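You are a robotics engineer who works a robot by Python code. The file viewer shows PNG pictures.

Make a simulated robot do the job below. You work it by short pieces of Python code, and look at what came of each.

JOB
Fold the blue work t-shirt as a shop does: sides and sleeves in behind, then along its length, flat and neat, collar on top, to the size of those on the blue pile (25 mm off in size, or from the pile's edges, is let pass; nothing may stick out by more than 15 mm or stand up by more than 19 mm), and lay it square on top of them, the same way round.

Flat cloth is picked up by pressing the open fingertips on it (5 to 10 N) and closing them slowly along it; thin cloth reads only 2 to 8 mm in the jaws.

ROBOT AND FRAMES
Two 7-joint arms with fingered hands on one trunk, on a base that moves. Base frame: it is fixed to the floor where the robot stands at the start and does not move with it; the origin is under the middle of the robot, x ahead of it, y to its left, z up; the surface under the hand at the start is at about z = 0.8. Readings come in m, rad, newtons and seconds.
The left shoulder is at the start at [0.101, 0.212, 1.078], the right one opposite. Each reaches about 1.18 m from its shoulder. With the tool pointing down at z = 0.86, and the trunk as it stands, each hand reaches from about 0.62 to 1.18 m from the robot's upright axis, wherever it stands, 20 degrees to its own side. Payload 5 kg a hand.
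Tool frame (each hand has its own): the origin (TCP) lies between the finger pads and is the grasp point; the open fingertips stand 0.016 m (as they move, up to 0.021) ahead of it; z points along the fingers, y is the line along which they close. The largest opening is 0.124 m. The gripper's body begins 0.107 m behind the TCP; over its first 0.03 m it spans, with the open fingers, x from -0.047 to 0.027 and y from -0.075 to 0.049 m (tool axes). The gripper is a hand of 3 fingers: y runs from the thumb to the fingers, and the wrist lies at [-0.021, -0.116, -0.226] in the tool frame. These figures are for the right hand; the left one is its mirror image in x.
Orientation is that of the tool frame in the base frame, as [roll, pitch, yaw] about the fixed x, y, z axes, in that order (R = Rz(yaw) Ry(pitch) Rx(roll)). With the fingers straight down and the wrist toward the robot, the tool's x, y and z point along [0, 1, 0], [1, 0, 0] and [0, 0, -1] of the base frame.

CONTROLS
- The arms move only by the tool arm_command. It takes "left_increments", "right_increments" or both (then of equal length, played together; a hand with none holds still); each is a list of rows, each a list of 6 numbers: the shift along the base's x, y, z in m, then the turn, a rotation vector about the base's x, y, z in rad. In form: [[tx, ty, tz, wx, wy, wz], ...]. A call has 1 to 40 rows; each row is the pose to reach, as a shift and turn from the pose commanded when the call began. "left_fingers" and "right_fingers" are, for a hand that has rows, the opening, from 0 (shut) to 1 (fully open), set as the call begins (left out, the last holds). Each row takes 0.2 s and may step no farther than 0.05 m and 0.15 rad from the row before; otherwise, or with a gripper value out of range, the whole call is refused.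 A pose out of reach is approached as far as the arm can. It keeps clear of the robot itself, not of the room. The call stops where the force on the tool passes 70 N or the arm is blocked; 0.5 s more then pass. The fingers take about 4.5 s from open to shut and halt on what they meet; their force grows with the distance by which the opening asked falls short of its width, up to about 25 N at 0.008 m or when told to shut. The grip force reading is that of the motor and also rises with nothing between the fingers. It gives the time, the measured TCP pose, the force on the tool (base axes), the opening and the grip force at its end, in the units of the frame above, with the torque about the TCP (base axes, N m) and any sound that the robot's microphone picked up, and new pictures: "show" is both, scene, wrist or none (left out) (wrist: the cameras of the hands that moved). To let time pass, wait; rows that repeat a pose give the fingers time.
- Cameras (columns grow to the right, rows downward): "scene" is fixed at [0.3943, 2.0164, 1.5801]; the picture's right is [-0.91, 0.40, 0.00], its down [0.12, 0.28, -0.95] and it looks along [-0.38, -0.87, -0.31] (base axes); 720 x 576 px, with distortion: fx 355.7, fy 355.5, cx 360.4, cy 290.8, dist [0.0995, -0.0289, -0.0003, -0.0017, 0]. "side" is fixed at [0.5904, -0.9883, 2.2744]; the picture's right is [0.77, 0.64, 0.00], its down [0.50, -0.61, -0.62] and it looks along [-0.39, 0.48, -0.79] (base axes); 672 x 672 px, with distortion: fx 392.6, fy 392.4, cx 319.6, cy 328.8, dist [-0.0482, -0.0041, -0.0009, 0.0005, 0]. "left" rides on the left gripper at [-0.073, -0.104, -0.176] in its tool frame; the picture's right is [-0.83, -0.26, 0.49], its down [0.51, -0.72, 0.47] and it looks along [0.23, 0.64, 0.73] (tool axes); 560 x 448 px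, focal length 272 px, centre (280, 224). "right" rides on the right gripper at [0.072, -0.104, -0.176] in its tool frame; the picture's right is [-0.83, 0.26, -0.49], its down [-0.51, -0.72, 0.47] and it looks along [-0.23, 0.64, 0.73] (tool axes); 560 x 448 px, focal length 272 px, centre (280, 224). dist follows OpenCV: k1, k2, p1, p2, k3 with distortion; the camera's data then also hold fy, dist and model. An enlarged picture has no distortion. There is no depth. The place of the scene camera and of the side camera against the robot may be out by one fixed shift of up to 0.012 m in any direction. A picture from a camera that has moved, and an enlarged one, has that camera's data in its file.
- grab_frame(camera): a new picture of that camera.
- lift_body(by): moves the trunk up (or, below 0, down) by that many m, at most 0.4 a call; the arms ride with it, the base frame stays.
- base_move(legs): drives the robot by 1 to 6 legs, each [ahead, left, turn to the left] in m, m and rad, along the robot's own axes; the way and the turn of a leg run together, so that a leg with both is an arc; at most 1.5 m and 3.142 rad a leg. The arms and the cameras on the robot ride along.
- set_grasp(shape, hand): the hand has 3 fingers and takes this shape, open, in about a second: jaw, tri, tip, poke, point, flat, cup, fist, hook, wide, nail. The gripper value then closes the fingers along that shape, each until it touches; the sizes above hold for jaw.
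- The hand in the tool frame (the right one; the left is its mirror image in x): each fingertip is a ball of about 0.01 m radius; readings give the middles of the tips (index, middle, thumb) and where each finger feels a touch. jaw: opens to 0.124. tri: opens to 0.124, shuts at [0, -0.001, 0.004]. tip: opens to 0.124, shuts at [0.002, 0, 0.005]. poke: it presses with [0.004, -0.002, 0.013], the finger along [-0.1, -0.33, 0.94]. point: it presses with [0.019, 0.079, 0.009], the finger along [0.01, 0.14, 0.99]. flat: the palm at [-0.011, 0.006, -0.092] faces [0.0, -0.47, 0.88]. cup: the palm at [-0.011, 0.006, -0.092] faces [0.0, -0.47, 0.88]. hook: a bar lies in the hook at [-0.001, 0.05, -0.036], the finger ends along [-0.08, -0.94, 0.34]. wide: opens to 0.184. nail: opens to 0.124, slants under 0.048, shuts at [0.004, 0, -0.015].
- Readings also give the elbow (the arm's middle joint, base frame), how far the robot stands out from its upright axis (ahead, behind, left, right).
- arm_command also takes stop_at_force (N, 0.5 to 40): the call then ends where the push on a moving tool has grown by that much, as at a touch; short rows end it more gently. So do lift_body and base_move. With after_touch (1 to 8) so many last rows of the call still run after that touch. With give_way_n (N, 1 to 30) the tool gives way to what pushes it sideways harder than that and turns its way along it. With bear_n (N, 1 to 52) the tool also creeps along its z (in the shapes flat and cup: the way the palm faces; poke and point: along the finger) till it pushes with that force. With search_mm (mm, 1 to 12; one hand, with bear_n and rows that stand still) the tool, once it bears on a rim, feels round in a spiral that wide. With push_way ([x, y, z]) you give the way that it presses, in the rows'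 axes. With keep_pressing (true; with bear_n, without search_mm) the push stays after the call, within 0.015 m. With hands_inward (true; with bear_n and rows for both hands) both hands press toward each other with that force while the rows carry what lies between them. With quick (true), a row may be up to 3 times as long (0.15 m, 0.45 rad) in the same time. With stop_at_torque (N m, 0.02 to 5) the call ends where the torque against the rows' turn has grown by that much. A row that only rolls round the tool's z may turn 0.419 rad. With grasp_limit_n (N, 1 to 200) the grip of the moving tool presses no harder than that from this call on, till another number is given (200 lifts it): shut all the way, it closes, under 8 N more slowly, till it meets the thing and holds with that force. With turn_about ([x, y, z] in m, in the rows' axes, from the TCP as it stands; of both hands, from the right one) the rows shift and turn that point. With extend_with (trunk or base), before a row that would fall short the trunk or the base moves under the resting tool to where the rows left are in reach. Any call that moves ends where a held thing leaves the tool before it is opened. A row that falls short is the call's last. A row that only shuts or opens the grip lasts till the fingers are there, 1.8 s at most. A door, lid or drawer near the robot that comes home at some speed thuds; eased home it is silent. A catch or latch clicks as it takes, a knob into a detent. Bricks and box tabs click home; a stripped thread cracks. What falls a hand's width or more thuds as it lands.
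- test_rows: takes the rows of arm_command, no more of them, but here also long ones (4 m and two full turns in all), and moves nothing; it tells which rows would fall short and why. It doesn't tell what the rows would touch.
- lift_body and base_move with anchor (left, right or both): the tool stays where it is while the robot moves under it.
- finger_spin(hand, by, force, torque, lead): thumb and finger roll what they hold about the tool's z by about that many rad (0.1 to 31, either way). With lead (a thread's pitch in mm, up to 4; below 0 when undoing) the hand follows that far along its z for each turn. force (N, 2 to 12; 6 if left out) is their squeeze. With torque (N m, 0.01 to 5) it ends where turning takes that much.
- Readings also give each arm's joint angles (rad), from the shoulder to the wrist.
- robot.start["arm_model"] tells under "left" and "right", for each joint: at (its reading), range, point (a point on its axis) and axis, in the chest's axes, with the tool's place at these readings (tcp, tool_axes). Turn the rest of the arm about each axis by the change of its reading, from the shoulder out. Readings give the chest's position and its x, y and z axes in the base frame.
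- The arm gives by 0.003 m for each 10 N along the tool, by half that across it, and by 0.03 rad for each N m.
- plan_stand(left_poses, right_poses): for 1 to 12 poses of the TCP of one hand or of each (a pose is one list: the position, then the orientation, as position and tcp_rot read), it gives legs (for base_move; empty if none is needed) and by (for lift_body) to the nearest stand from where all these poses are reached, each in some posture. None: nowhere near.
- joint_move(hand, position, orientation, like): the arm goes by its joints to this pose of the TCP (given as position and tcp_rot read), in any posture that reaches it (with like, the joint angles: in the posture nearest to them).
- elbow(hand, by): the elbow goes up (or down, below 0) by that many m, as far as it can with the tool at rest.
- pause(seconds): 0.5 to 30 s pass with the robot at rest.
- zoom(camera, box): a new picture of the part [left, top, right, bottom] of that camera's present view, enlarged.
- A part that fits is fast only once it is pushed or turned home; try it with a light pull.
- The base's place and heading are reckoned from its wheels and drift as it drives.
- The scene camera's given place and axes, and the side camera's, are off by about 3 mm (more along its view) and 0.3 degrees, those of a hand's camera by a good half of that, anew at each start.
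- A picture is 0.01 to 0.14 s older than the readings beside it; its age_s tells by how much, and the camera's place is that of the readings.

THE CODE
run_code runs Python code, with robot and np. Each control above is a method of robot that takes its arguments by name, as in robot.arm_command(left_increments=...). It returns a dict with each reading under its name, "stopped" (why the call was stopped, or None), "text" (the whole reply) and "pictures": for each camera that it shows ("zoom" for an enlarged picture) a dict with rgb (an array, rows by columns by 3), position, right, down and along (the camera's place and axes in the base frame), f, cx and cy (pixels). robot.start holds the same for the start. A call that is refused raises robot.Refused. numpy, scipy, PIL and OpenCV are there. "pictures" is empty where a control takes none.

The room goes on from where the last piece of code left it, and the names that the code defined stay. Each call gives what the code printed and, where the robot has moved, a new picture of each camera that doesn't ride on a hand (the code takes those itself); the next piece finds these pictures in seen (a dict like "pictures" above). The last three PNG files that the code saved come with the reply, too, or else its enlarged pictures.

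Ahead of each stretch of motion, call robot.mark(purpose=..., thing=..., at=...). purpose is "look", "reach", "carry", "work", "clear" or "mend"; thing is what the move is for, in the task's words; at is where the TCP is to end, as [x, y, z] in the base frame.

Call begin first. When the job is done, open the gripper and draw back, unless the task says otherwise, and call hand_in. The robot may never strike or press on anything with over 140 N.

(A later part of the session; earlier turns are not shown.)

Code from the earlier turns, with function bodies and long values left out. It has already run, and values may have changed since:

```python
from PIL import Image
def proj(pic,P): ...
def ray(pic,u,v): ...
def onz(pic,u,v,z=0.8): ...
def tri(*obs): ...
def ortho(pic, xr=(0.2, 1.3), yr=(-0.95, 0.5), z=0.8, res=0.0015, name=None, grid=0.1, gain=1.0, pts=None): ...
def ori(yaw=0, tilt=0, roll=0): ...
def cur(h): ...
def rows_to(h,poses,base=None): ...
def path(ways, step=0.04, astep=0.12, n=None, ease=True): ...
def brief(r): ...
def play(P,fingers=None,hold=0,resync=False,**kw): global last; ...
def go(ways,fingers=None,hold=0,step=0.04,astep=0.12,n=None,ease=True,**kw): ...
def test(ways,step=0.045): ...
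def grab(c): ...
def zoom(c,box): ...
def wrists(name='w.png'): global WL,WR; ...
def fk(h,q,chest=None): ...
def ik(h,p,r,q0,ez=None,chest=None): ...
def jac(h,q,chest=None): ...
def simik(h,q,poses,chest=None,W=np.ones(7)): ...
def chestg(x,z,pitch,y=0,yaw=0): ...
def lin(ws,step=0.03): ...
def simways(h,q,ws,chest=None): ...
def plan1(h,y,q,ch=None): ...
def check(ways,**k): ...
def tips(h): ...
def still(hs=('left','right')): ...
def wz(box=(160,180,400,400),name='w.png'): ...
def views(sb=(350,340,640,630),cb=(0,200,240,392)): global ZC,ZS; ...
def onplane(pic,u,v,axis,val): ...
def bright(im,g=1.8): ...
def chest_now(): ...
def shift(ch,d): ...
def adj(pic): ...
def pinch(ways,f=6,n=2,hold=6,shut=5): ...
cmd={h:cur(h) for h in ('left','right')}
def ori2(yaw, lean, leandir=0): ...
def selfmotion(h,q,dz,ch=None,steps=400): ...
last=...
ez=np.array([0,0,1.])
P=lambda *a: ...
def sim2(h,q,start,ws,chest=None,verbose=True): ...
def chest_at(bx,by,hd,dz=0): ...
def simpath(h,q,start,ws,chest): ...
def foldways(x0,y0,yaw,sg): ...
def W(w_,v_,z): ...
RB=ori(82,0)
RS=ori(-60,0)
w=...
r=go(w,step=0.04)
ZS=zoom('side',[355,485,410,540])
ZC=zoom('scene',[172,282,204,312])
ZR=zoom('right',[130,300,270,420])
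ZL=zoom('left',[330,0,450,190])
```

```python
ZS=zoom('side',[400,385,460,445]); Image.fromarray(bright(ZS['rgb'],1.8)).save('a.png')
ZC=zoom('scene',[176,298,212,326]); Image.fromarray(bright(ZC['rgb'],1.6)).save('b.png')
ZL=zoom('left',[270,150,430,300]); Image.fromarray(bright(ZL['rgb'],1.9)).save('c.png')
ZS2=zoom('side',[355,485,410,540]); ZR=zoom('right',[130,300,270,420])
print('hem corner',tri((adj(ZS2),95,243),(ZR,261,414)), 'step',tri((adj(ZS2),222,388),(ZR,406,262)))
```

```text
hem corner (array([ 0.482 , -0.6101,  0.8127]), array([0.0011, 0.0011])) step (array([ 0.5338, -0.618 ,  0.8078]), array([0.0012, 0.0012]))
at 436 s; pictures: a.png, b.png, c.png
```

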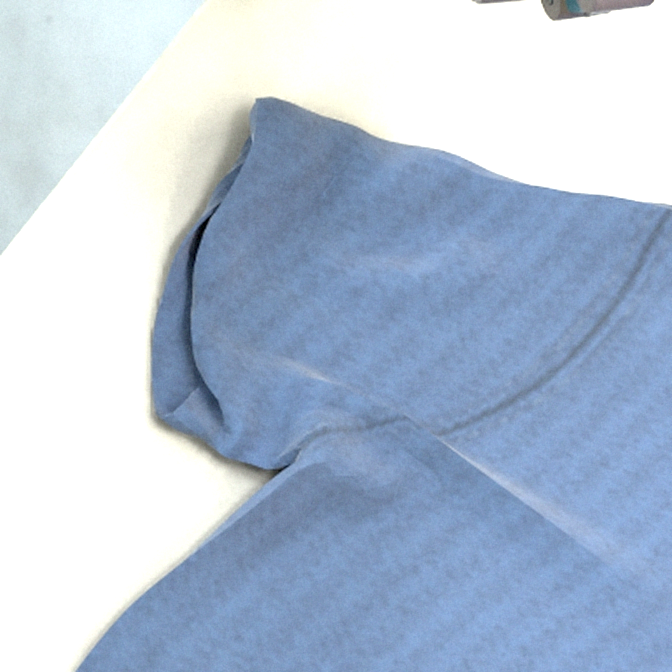

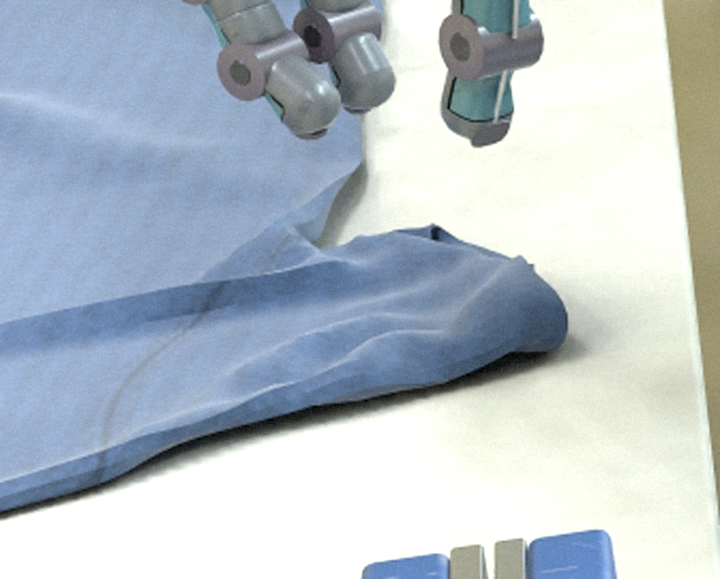

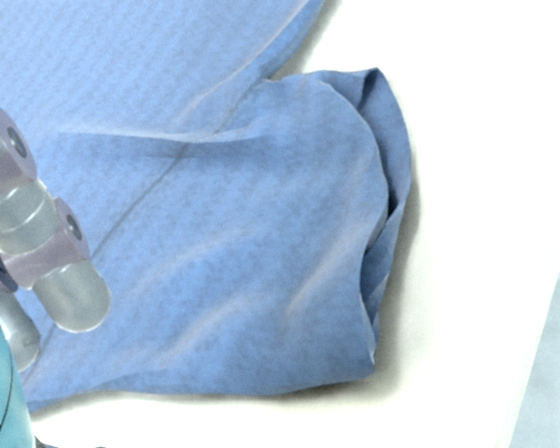

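```python
S=adj(ZS); C=adj(ZC)
T_,e=tri((S,257,99),(ZL,373,376)); print('tip',T_,e)
def dirv(a): return P(np.cos(np.radians(a)),np.sin(np.radians(a)),0)
RL=ori(-32,0); RR=ori(22,0)
pl=np.r_[T_[:2],0.823]+dirv(-32)*0.016
pr=P(0.482,-0.610,0.823)+dirv(22)*0.012+P(0,0.010,0)
print(pl,pr)
qL=np.array(last['left_joint angles']); qR=np.array(last['right_joint angles'])
sim2('left',qL,cmd['left'],[(tuple(pl),RL),((0.61,-0.125,0.985),ori(-10,-10)),((0.785,-0.15,0.838),ori(5,-25))])
sim2('right',qR,cmd['right'],[(tuple(pr),RR),((0.535,-0.615,0.868),ori(5,-15)),((0.587,-0.63,0.83),ori(-10,-35))])
robot.mark(purpose='reach',thing='blue work t-shirt (near sleeve tip and hem corner)',at=[float(x) for x in pl])
w={'left':[(pl+ez*0.045,RL),(pl+ez*0.012,RL)],'right':[(pr+ez*0.045,RR),(pr+ez*0.012,RR)]}
if check(w,step=0.025):
    r=go(w,step=0.025,fingers={'left':0.3,'right':0.28})
    print(tips('left').round(3),tips('right').round(3),r['right_elbow'])
    ZL=zoom('left',[220,170,420,370]); ZR=zoom('right',[140,170,340,370]); Image.fromarray(np.hstack([bright(ZL['rgb'],1.7),bright(ZR['rgb'],1.7)])).save('c.png')
```

```text
tip [ 0.4201 -0.0865  0.8116] [0.001 0.001]
[ 0.43366877 -0.09497871  0.823     ] [ 0.49312621 -0.59550472  0.823     ]
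   l [ 0.43 -0.09  0.82] q [ 1.45  0.87 -1.33  2.3   0.63 -1.2   0.89] el [0.23 0.41 1.03] minz 1.03 wr [ 0.35 -0.02  1.05] err 0.0
   l [ 0.61 -0.12  0.98] q [ 1.78  0.57 -1.19  1.84  0.99 -1.59  0.97] el [0.36 0.3  1.11] minz 1.04 wr [ 0.54 -0.09  1.23] err 0.0
   l [ 0.78 -0.15  0.84] q [ 1.78  0.18 -1.24  0.9   1.03 -1.44  0.76] el [0.41 0.12 1.09] minz 1.09 wr [ 0.77 -0.13  1.09] err 0.0
   r [ 0.49 -0.6   0.82] q [ 0.75  1.42 -0.53  1.97  1.24 -0.74  0.13] el [-0.01 -0.82  1.14] minz 1.11 wr [ 0.39 -0.66  1.05] err 0.0
   r [ 0.54 -0.62  0.87] q [ 1.06  1.19 -0.55  1.82  1.14 -1.33  0.35] el [ 0.07 -0.79  1.07] minz 1.07 wr [ 0.48 -0.64  1.12] err 0.0
   r [ 0.59 -0.63  0.83] q [ 1.31  0.93 -0.68  1.39  1.09 -1.69  0.4 ] el [ 0.18 -0.73  1.03] minz 1.03 wr [ 0.62 -0.66  1.08] err 0.0
left elbow end [0.23 0.41 1.04] minz 1.04 y 0.41 0.46 q [ 1.48  0.87 -1.33  2.31  0.65 -1.22  0.89] err 0.0
right elbow end [-0.01 -0.83  1.15] minz 1.1 y -0.83 -0.81 q [ 0.77  1.43 -0.53  1.98  1.26 -0.75  0.13] err 0.0
t 437.7 stopped None
left [0.4318, -0.0953, 0.8358] [-3.142, -0.005, 1.014] F [-0.1, 0.3, 0.2] gap 0.0353 grip 0.0
right [0.4922, -0.5955, 0.8353] [-3.14, 0.003, 1.951] F [0.1, -0.4, 0.2] gap 0.0364 grip 0.0
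[[ 0.451 -0.118  0.83 ]
 [ 0.464 -0.096  0.831]
 [ 0.407 -0.08   0.833]] [[ 0.514 -0.577  0.831]
 [ 0.523 -0.599  0.831]
 [ 0.466 -0.606  0.832]] [-0.0079, -0.8261, 1.1479]
at 438 s; pictures: scene, side, c.png
```

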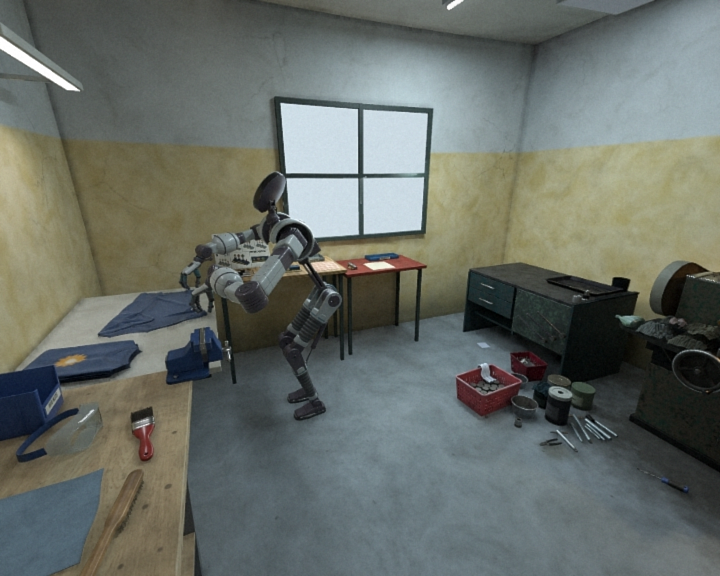

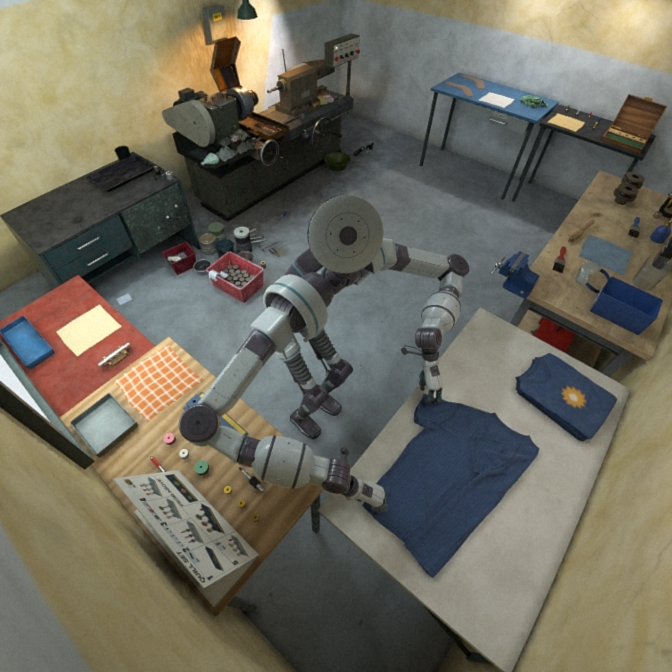

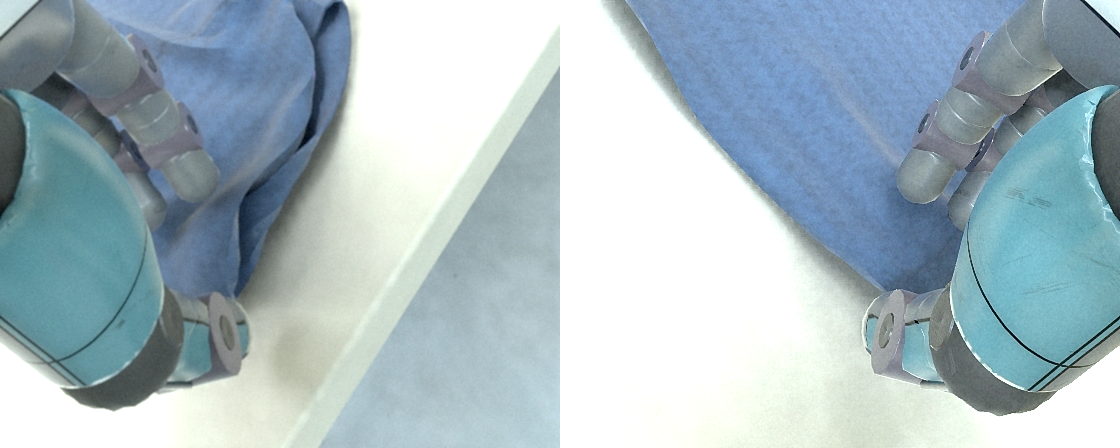

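```python
robot.mark(purpose='reach',thing='blue work t-shirt (near sleeve tip and hem corner)',at=[0.434,-0.095,0.816])
r=play(path({'left':[(pl-ez*0.004,RL)],'right':[(pr-ez*0.003,RR)]},n=2),hold=5,bear_n=6,resync=True,grasp_limit_n=15)
if min(r[h+'_contact_force'][2] for h in ('left','right'))<3.5: r=play(still(),hold=3,bear_n=6,resync=True)
r=play(still(),fingers=0.0,hold=5,bear_n=6,resync=True)
print(r['left_fingertips'],r['right_fingertips'])
robot.mark(purpose='work',thing='blue work t-shirt (near side and sleeve)',at=[0.61,-0.125,0.975])
w={'left':[((0.445,-0.098,0.865),ori(-30,0)),((0.51,-0.11,0.945),ori(-20,-3)),((0.605,-0.125,0.975),ori(-10,-8))],
   'right':[((0.497,-0.60,0.835),ori(20,0)),((0.513,-0.61,0.855),ori(12,-8)),((0.538,-0.618,0.865),ori(5,-15))]}
if check(w,step=0.02): r=go(w,step=0.02,hold=1)
print(r['left_fingertips'],r['right_fingertips'])
views((350,350,630,630),(110,270,210,350))
ortho(adj(ZS),(0.4,0.95),(-0.75,0.1),z=0.803,res=0.001,name='a.png',grid=0.05,gain=1.8)
Image.fromarray(bright(ZC['rgb'],1.4)).save('b.png')
wrists()
```

```text
t 439.4 stopped None
left [0.4321, -0.0958, 0.815] [3.135, -0.005, 1.012] F [-0.2, 0.1, 6.3] gap 0.0367 grip 0.1
right [0.4923, -0.5954, 0.8154] [3.137, 0.007, 1.951] F [0.2, 0.6, 6.8] gap 0.0342 grip 0.0
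t 442.7 stopped None
left [0.4324, -0.0955, 0.816] [3.135, -0.005, 1.014] F [0.4, 0.5, 6.0] gap 0.0 grip 15.4
right [0.4923, -0.5954, 0.8152] [-3.14, 0.005, 1.951] F [0.0, -0.5, 5.6] gap 0.0 grip 15.0
[[-0.0092, 0.008, 0.0067], [0.0155, 0.0035, 0.0052], [-0.0008, -0.0108, 0.0051]] [[0.0102, 0.004, 0.0052], [-0.0159, 0.0044, 0.004], [0.0014, -0.0126, 0.0053]]
left elbow end [0.35 0.3  1.11] minz 1.03 y 0.3 0.41 q [ 1.77  0.58 -1.21  1.88  0.95 -1.56  1.  ] err 0.0
right elbow end [ 0.07 -0.79  1.07] minz 1.07 y -0.82 -0.79 q [ 1.07  1.19 -0.56  1.81  1.14 -1.32  0.34] err 0.0
t 446.7 stopped None
left [0.605, -0.1245, 0.9721] [-2.998, 0.002, 1.393] F [-0.3, 0.0, -0.3] gap 0.0 grip 15.2
right [0.5385, -0.6178, 0.8617] [-2.881, -0.003, 1.662] F [-0.5, 0.1, 0.0] gap 0.0 grip 15.1
[[-0.0092, 0.008, 0.0067], [0.0155, 0.0035, 0.0052], [0.0004, -0.0112, 0.004]] [[0.0106, 0.0024, 0.0051], [-0.0154, 0.0032, 0.0048], [-0.0013, -0.0124, 0.0043]]
at 447 s; pictures: scene, side, a.png, b.png, w.png
```

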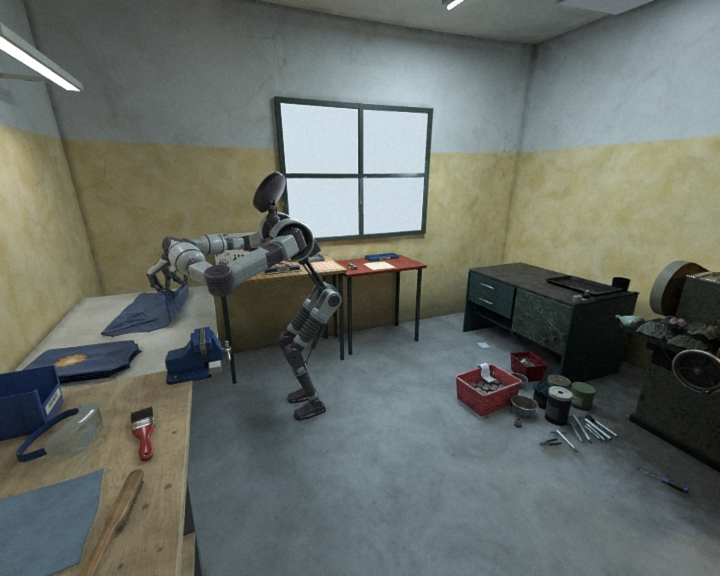

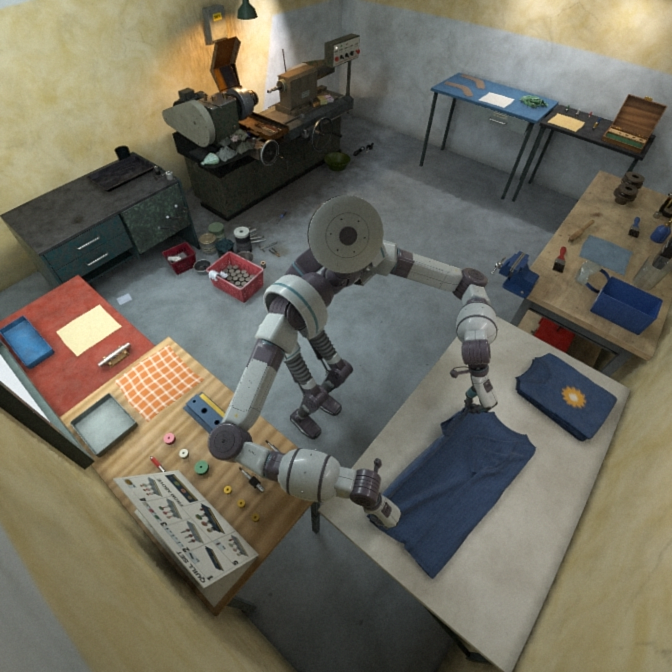

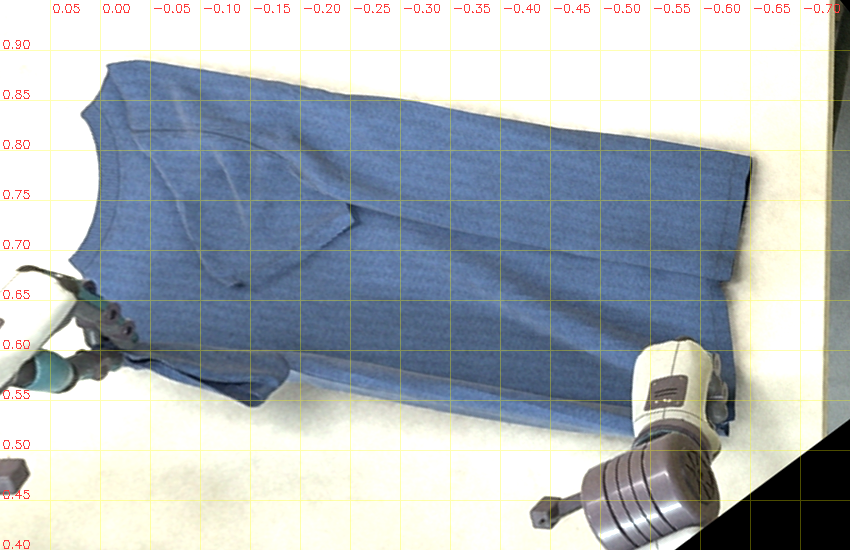

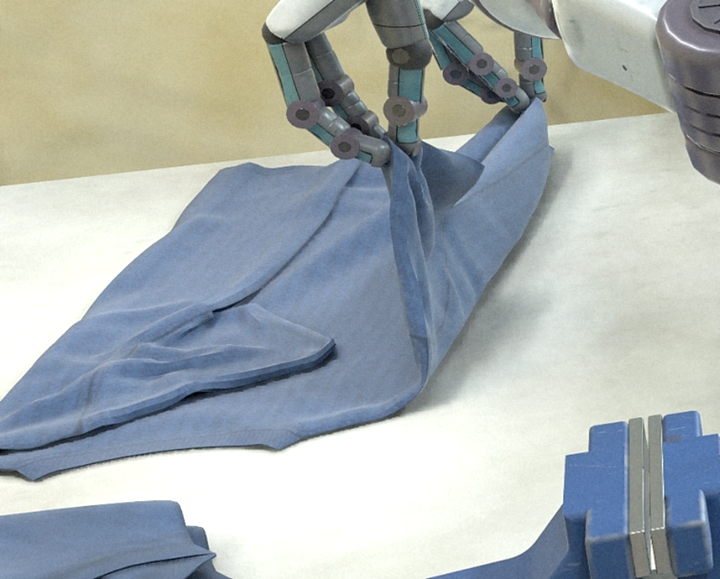

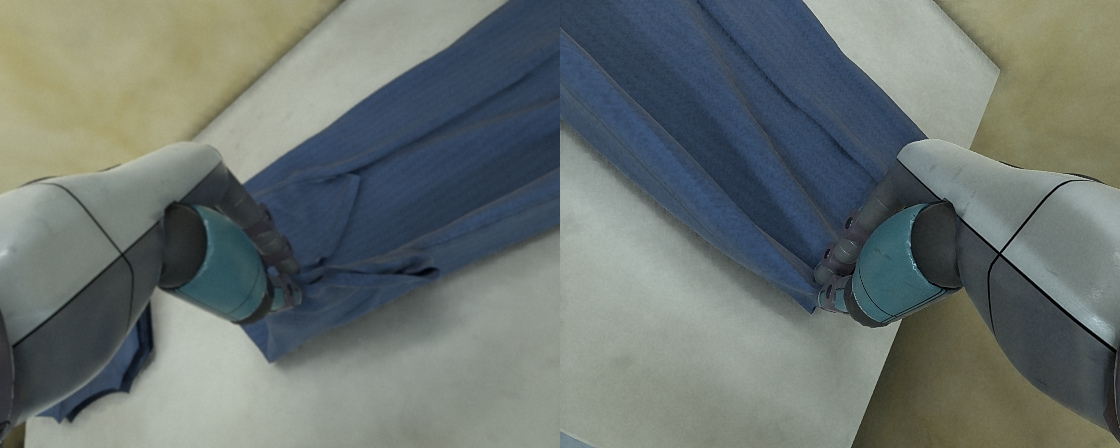

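```python
print(onz(adj(ZC),415,408,0.803).round(3), onz(WL,270,362,0.803).round(3))
robot.mark(purpose='work',thing='blue work t-shirt (near side and sleeve)',at=[0.76,-0.148,0.84])
w={'left':[((0.655,-0.133,0.948),ori(-5,-12)),((0.71,-0.141,0.895),ori(0,-18)),((0.76,-0.148,0.842),ori(3,-25))],
   'right':[((0.555,-0.618,0.857),ori(0,-22)),((0.572,-0.619,0.845),ori(-5,-29)),((0.587,-0.62,0.832),ori(-10,-35))]}
if check(w,step=0.018): r=go(w,step=0.018,hold=1)
views((350,350,630,630),(110,270,210,350))
ortho(adj(ZS),(0.4,0.95),(-0.75,0.1),z=0.803,res=0.001,name='a.png',grid=0.05,gain=1.8)
ZC=zoom('scene',[115,280,190,340]); Image.fromarray(bright(ZC['rgb'],1.5)).save('b.png')
wrists()
```

```text
[ 0.602 -0.005  0.803] [ 0.601 -0.007  0.803]
left elbow end [0.4  0.15 1.09] minz 1.09 y 0.15 0.3 q [ 1.76  0.24 -1.24  1.03  1.03 -1.47  0.8 ] err 0.0
right elbow end [ 0.18 -0.72  1.03] minz 1.03 y -0.79 -0.72 q [ 1.32  0.92 -0.68  1.41  1.09 -1.69  0.42] err 0.0
t 450.6 stopped None
left [0.7596, -0.1474, 0.8386] [-2.702, 0.003, 1.624] F [-0.5, 0.2, 0.0] gap 0.0 grip 14.4
right [0.5871, -0.62, 0.8283] [-2.536, -0.006, 1.401] F [-0.8, 0.0, -0.1] gap 0.0 grip 15.0
at 451 s; pictures: scene, side, a.png, b.png, w.png
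```

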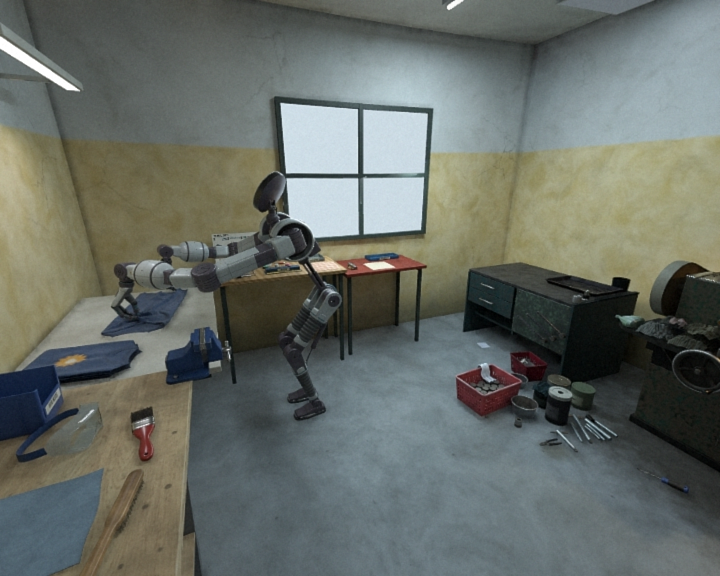

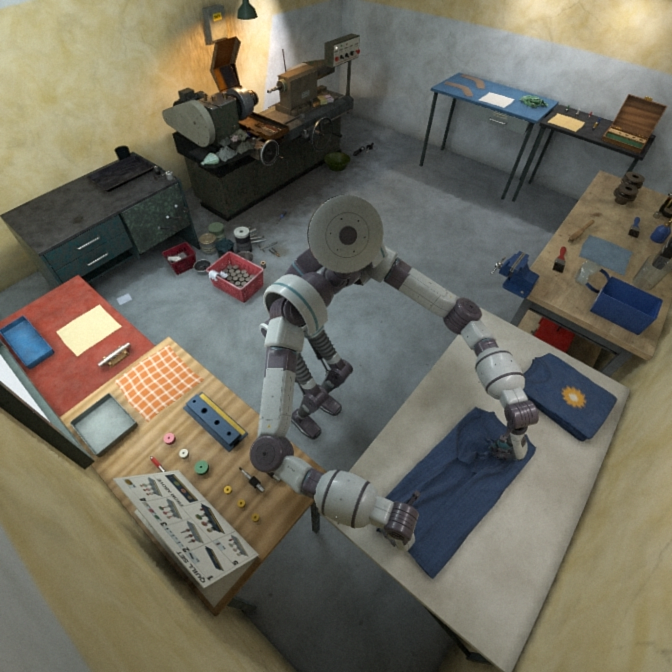

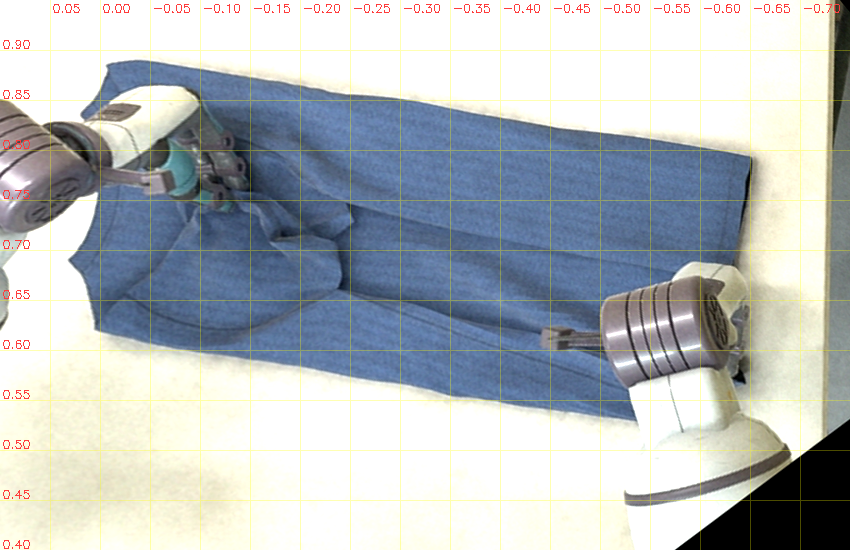

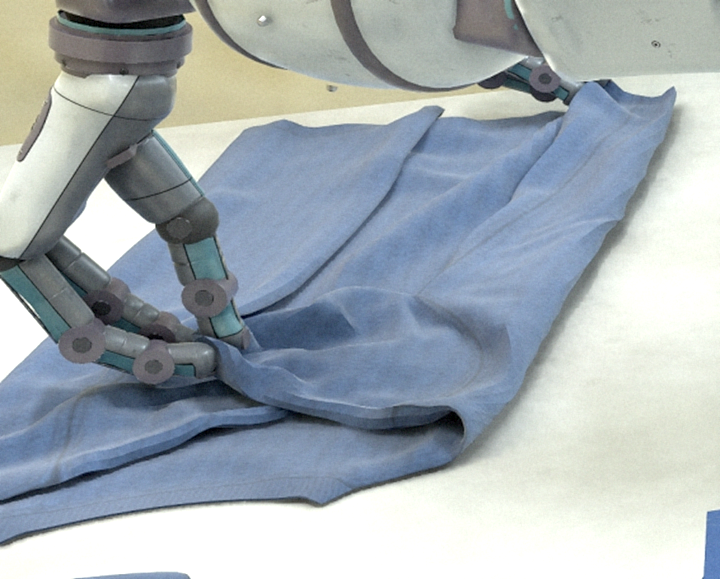

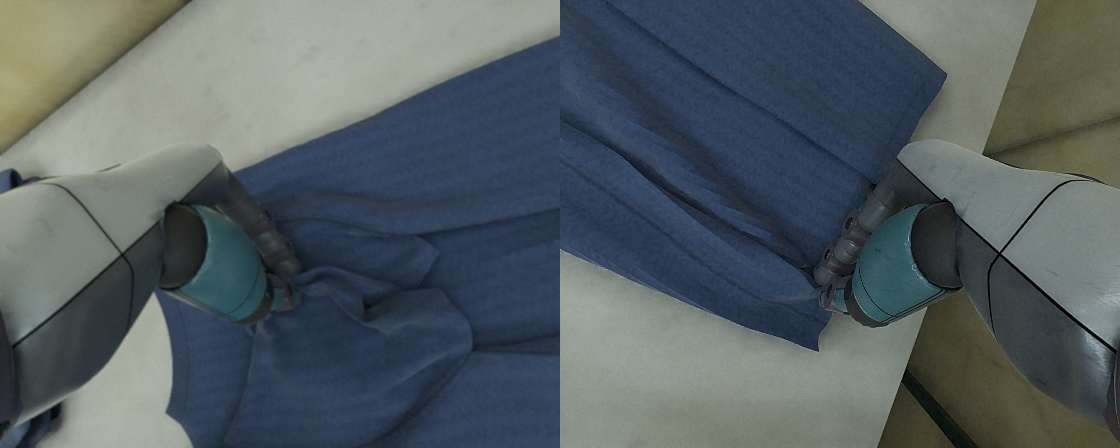

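```python
r=go({'left':[((0.772,-0.137,0.833),ori(3,-25))]},step=0.006,hold=1)
views((350,350,630,630),(110,270,210,350))
ortho(adj(ZS),(0.4,0.95),(-0.75,0.1),z=0.803,res=0.001,name='a.png',grid=0.05,gain=1.8)
ZC=zoom('scene',[115,280,190,340]); Image.fromarray(bright(ZC['rgb'],1.5)).save('b.png')
ZL=zoom('left',[240,230,500,440]); ZR=zoom('right',[90,180,310,370]); Image.fromarray(np.hstack([bright(ZL['rgb'],1.9),bright(ZR['rgb'],1.9)])).save('c.png')
print(onz(ZR,*(np.array([260-90,350-180])*560/220),0.81))
```

```text
t 452.7 stopped None
left [0.7715, -0.1374, 0.8303] [-2.702, 0.005, 1.624] F [-0.6, -0.1, 0.0] gap 0.0 grip 15.0
right [0.5871, -0.6201, 0.8283] [-2.536, -0.006, 1.401] F [-0.7, 0.0, -0.1] gap 0.0 grip 15.4
[ 0.5153373 -0.6380597  0.81     ]
at 458 s; pictures: scene, side, a.png, b.png, c.png
```

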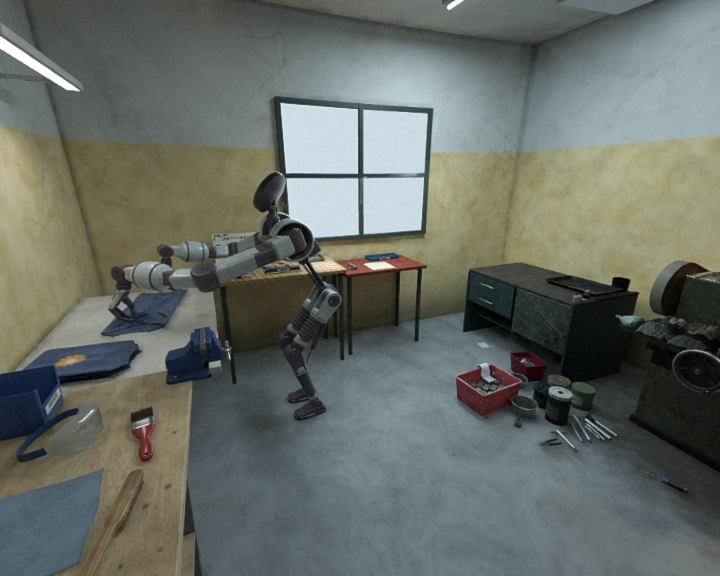

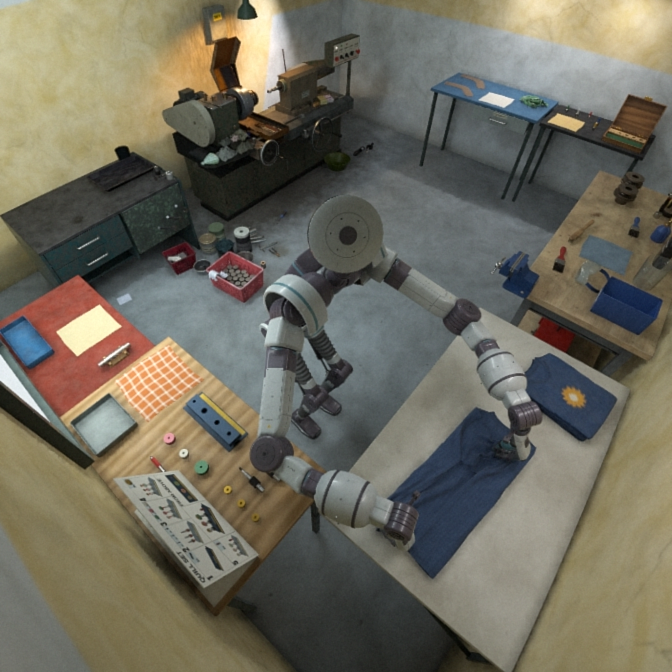

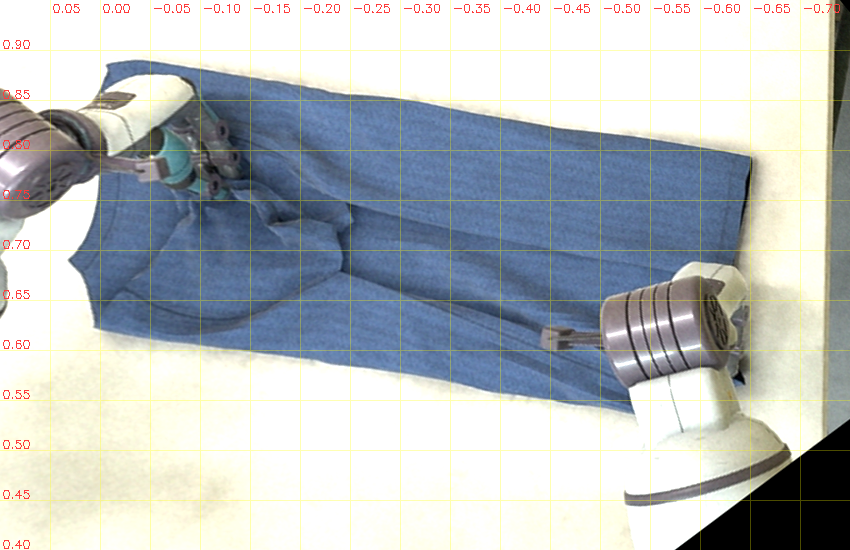

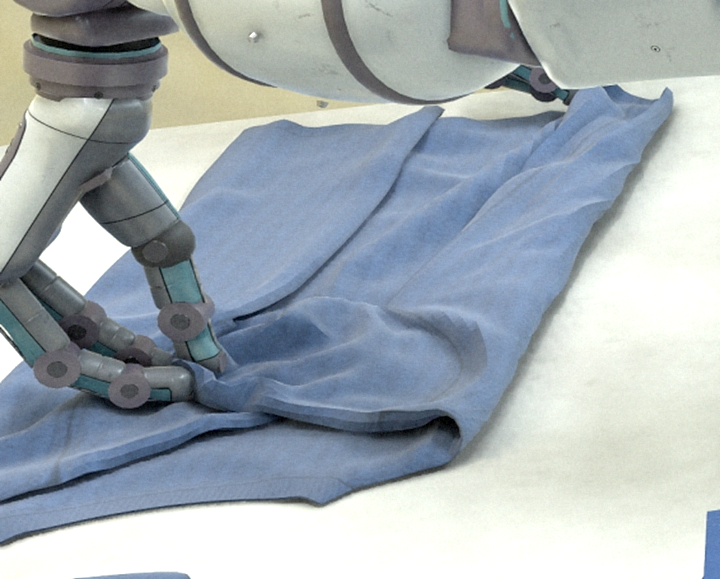

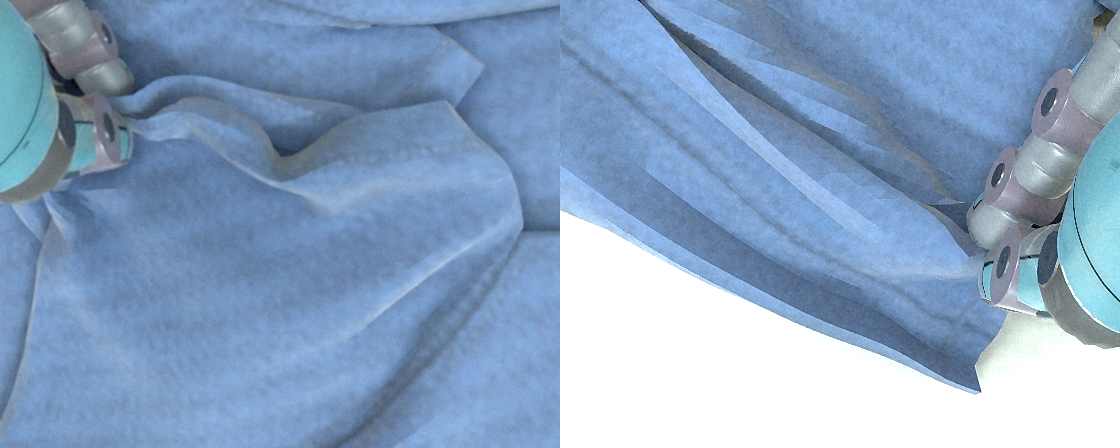

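```python
u=dirv(-9.0); v=dirv(-99.0)
robot.mark(purpose='work',thing='blue work t-shirt (near hem corner)',at=[0.60,-0.622,0.83])
RR=cmd['right'][1]; RL=cmd['left'][1]
r=go({'right':[((0.601,-0.622,0.833),RR)]},n=3)
robot.mark(purpose='clear',thing='blue work t-shirt',at=[0.84,-0.12,0.92])
pL=cmd['left'][0]; pR=cmd['right'][0]
r=go({'left':[(pL+0.008*u+ez*0.005,RL)],'right':[(pR+0.004*u+ez*0.009,RR)]},fingers=0.22,n=6,hold=1)
pL=cmd['left'][0]; pR=cmd['right'][0]
w={'left':[(pL+0.04*u+ez*0.004,ori(0,-20)),(pL+0.05*u+ez*0.05,ori(-10,-10)),((0.80,-0.10,0.93),ori(-45,0))],
   'right':[(pR+0.05*u+ez*0.008,RR),(pR+0.07*u+ez*0.07,ori(5,-22)),((0.70,-0.50,0.95),ori(45,0))]}
if check(w,step=0.022): r=go(w,step=0.022)
views((350,350,630,630),(110,270,210,350))
ortho(adj(ZS),(0.4,0.95),(-0.75,0.1),z=0.803,res=0.001,name='a.png',grid=0.05,gain=1.8)
ZC=zoom('scene',[115,280,190,340]); Image.fromarray(bright(ZC['rgb'],1.5)).save('b.png')
wrists()
```

```text
t 459.6 stopped None
left [0.7716, -0.1374, 0.8303] [-2.702, 0.003, 1.625] F [-0.5, 0.1, 0.0] gap 0.0 grip 15.3
right [0.6007, -0.6221, 0.8293] [-2.534, -0.007, 1.4] F [-0.6, -0.2, 0.0] gap 0.0 grip 15.5
t 462.2 stopped None
left [0.7795, -0.1376, 0.8354] [-2.702, 0.005, 1.626] F [-0.3, 0.4, -0.1] gap 0.0292 grip 0.0
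right [0.6049, -0.6228, 0.8383] [-2.536, -0.006, 1.401] F [-0.7, -0.3, -0.3] gap 0.0281 grip 0.1
left elbow end [0.37 0.25 1.1 ] minz 1.09 y 0.11 0.25 q [ 1.75  0.46 -1.14  1.23  1.27 -1.09 -0.11] err 0.0
right elbow end [ 0.23 -0.69  1.03] minz 1.03 y -0.71 -0.68 q [ 1.39  0.82 -0.57  1.46  1.33 -1.36 -0.46] err 0.0
t 466.6 stopped None
left [0.7993, -0.0999, 0.9276] [-3.136, 0.005, 0.782] F [-0.1, 0.3, 0.1] gap 0.0292 grip 0.0
right [0.7002, -0.5001, 0.947] [3.138, -0.003, 2.356] F [0.1, -0.9, 0.5] gap 0.0281 grip 0.0
at 467 s; pictures: scene, side, a.png, b.png, w.png
```

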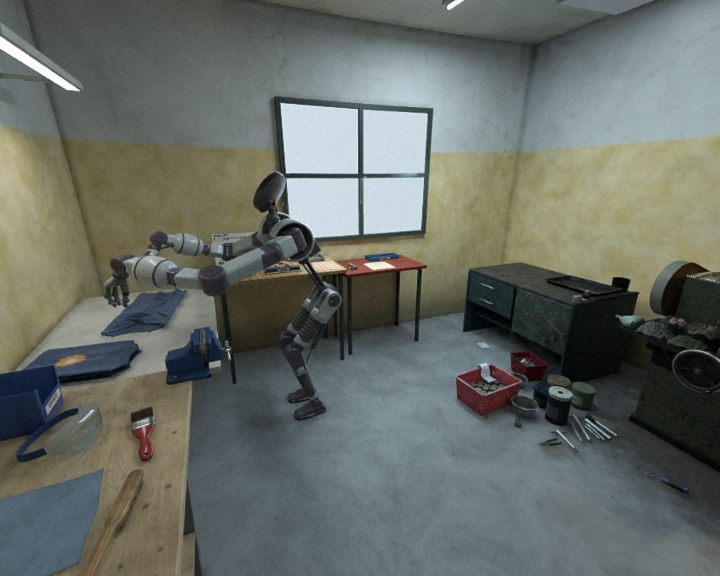

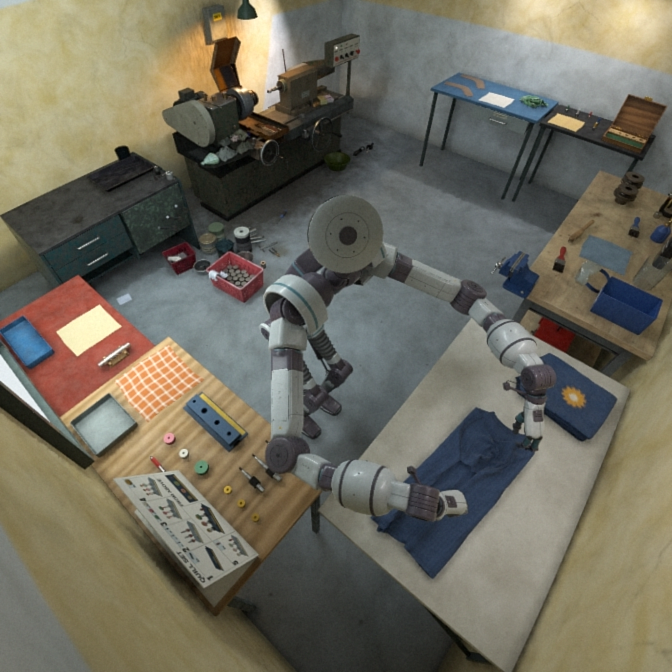

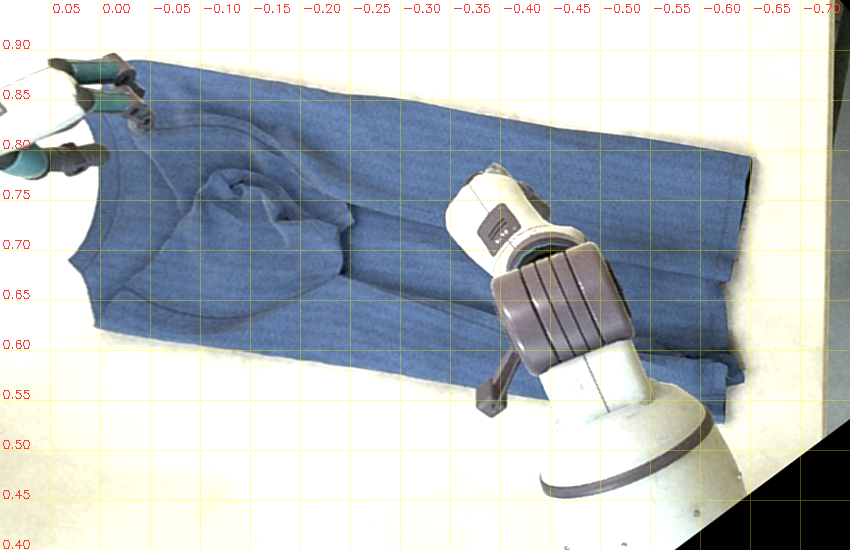

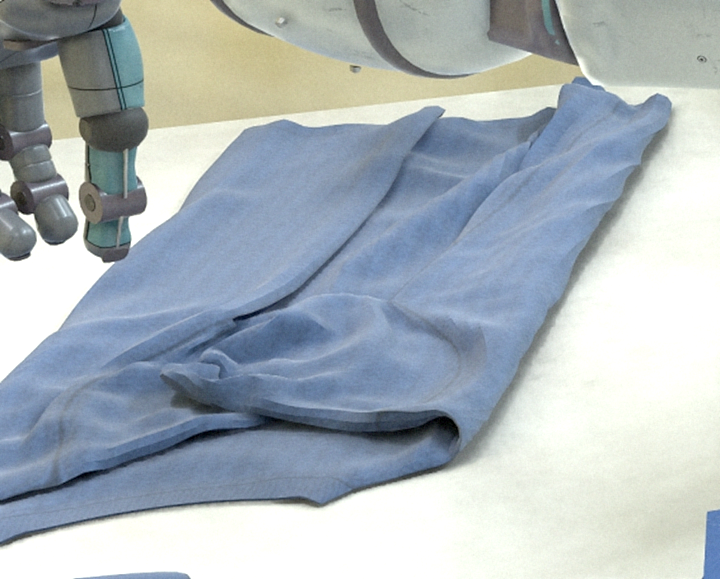

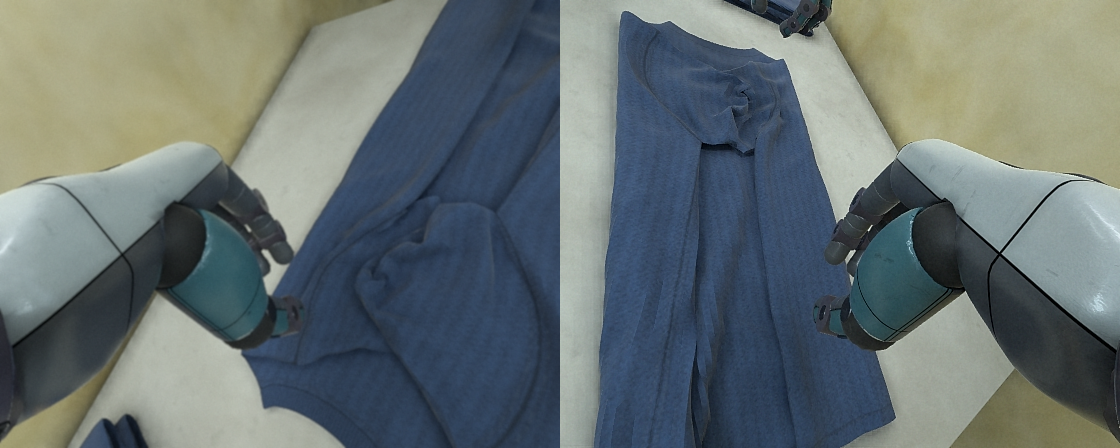

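```python
ZS=zoom('side',[455,415,525,485]); Image.fromarray(bright(ZS['rgb'],1.9)).save('a.png')
ZC=zoom('scene',[122,300,170,336]); Image.fromarray(bright(ZC['rgb'],1.6)).save('b.png')
ZL=zoom('left',[320,170,540,380]); ZR=zoom('right',[110,50,250,170]); Image.fromarray(np.hstack([bright(ZL['rgb'],1.9),bright(ZR['rgb'],1.9)])).save('c.png')
```

```text
at 467 s; pictures: a.png, b.png, c.png
```

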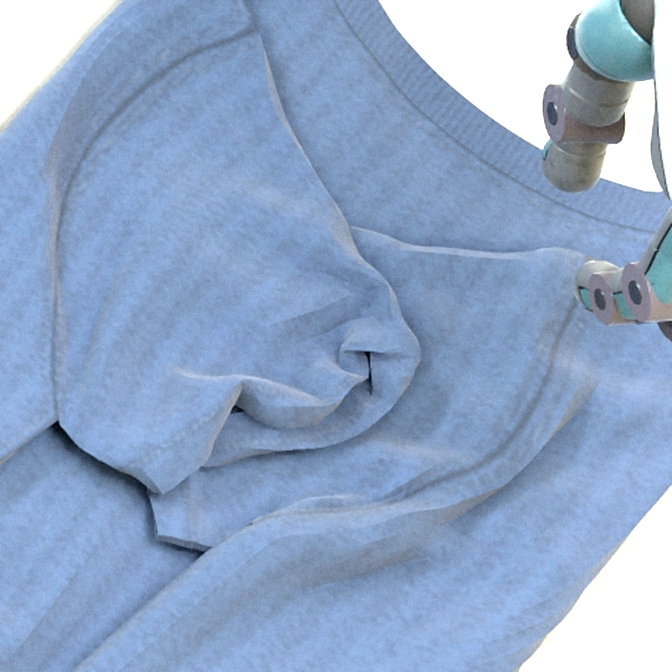

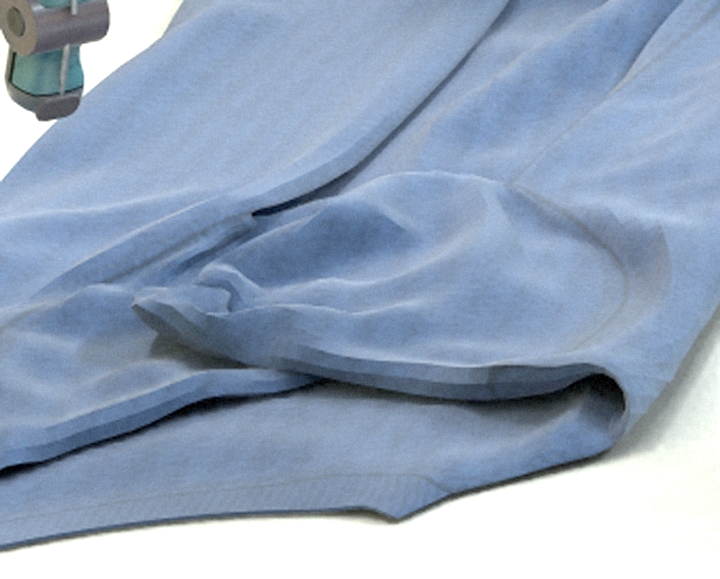

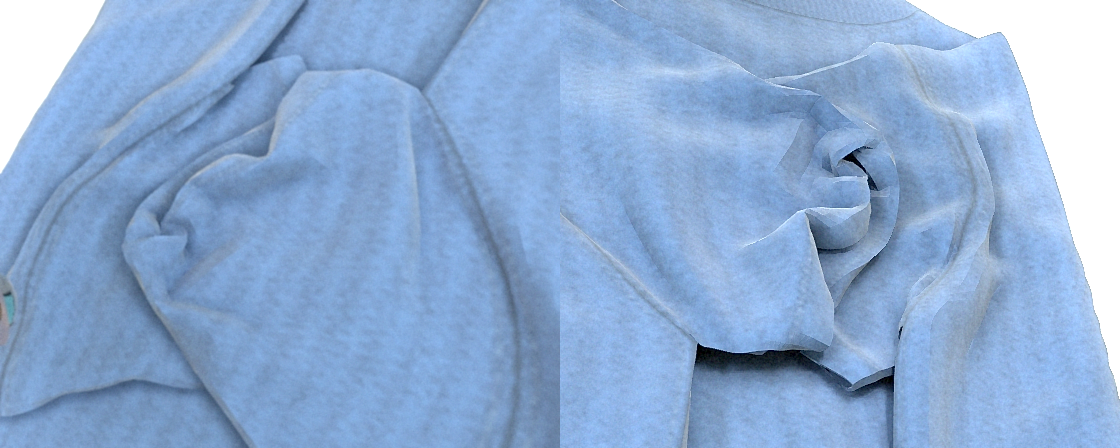

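```python
S=adj(ZS); C=adj(ZC)
print('K',tri((S,162,493),(ZL,303,71),(ZR,265,352)))
print('A',tri((S,58,421),(ZL,422,90),(ZR,137,343)))
print('wave',tri((S,243,378),(ZL,268,155),(ZR,246,212)))
print('tipcurl',tri((S,342,347),(ZL,186,236),(ZR,276,165)))
print('tip',tri((S,420,352),(C,133,303),(ZL,124,250)))
print("K'",tri((S,157,535),(ZL,303,57),(ZR,293,390)))
print('T',tri((S,258,32),(C,492,368)))
print('shoulder top',onplane(C,600,368,P(0,0.0,0),P(0,1,0)) if False else '')
ZS2=zoom('side',[365,500,425,560]); Image.fromarray(bright(ZS2['rgb'],1.9)).save('a.png')
ZC2=zoom('scene',[160,282,192,306]); Image.fromarray(bright(ZC2['rgb'],1.6)).save('b.png')
ZR2=zoom('right',[0,280,260,448]); Image.fromarray(bright(ZR2['rgb'],1.9)).save('c.png')
```

```text
K (array([ 0.7215, -0.2482,  0.8194]), array([0.0017, 0.0019, 0.0026]))
A (array([ 0.6755, -0.2459,  0.8178]), array([0.0011, 0.0003, 0.001 ]))
wave (array([ 0.7249, -0.1931,  0.8364]), array([0.0015, 0.0007, 0.0013]))
tipcurl (array([ 0.7516, -0.1496,  0.8253]), array([0.0019, 0.0008, 0.0014]))
tip (array([ 0.7766, -0.133 ,  0.8294]), array([0.0014, 0.0009, 0.0016]))
K' (array([ 0.7273, -0.2615,  0.8128]), array([0.0019, 0.0015, 0.0011]))
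T (array([ 0.6642, -0.037 ,  0.8225]), array([0.0008, 0.0008]))
shoulder top
at 467 s; pictures: a.png, b.png, c.png
```

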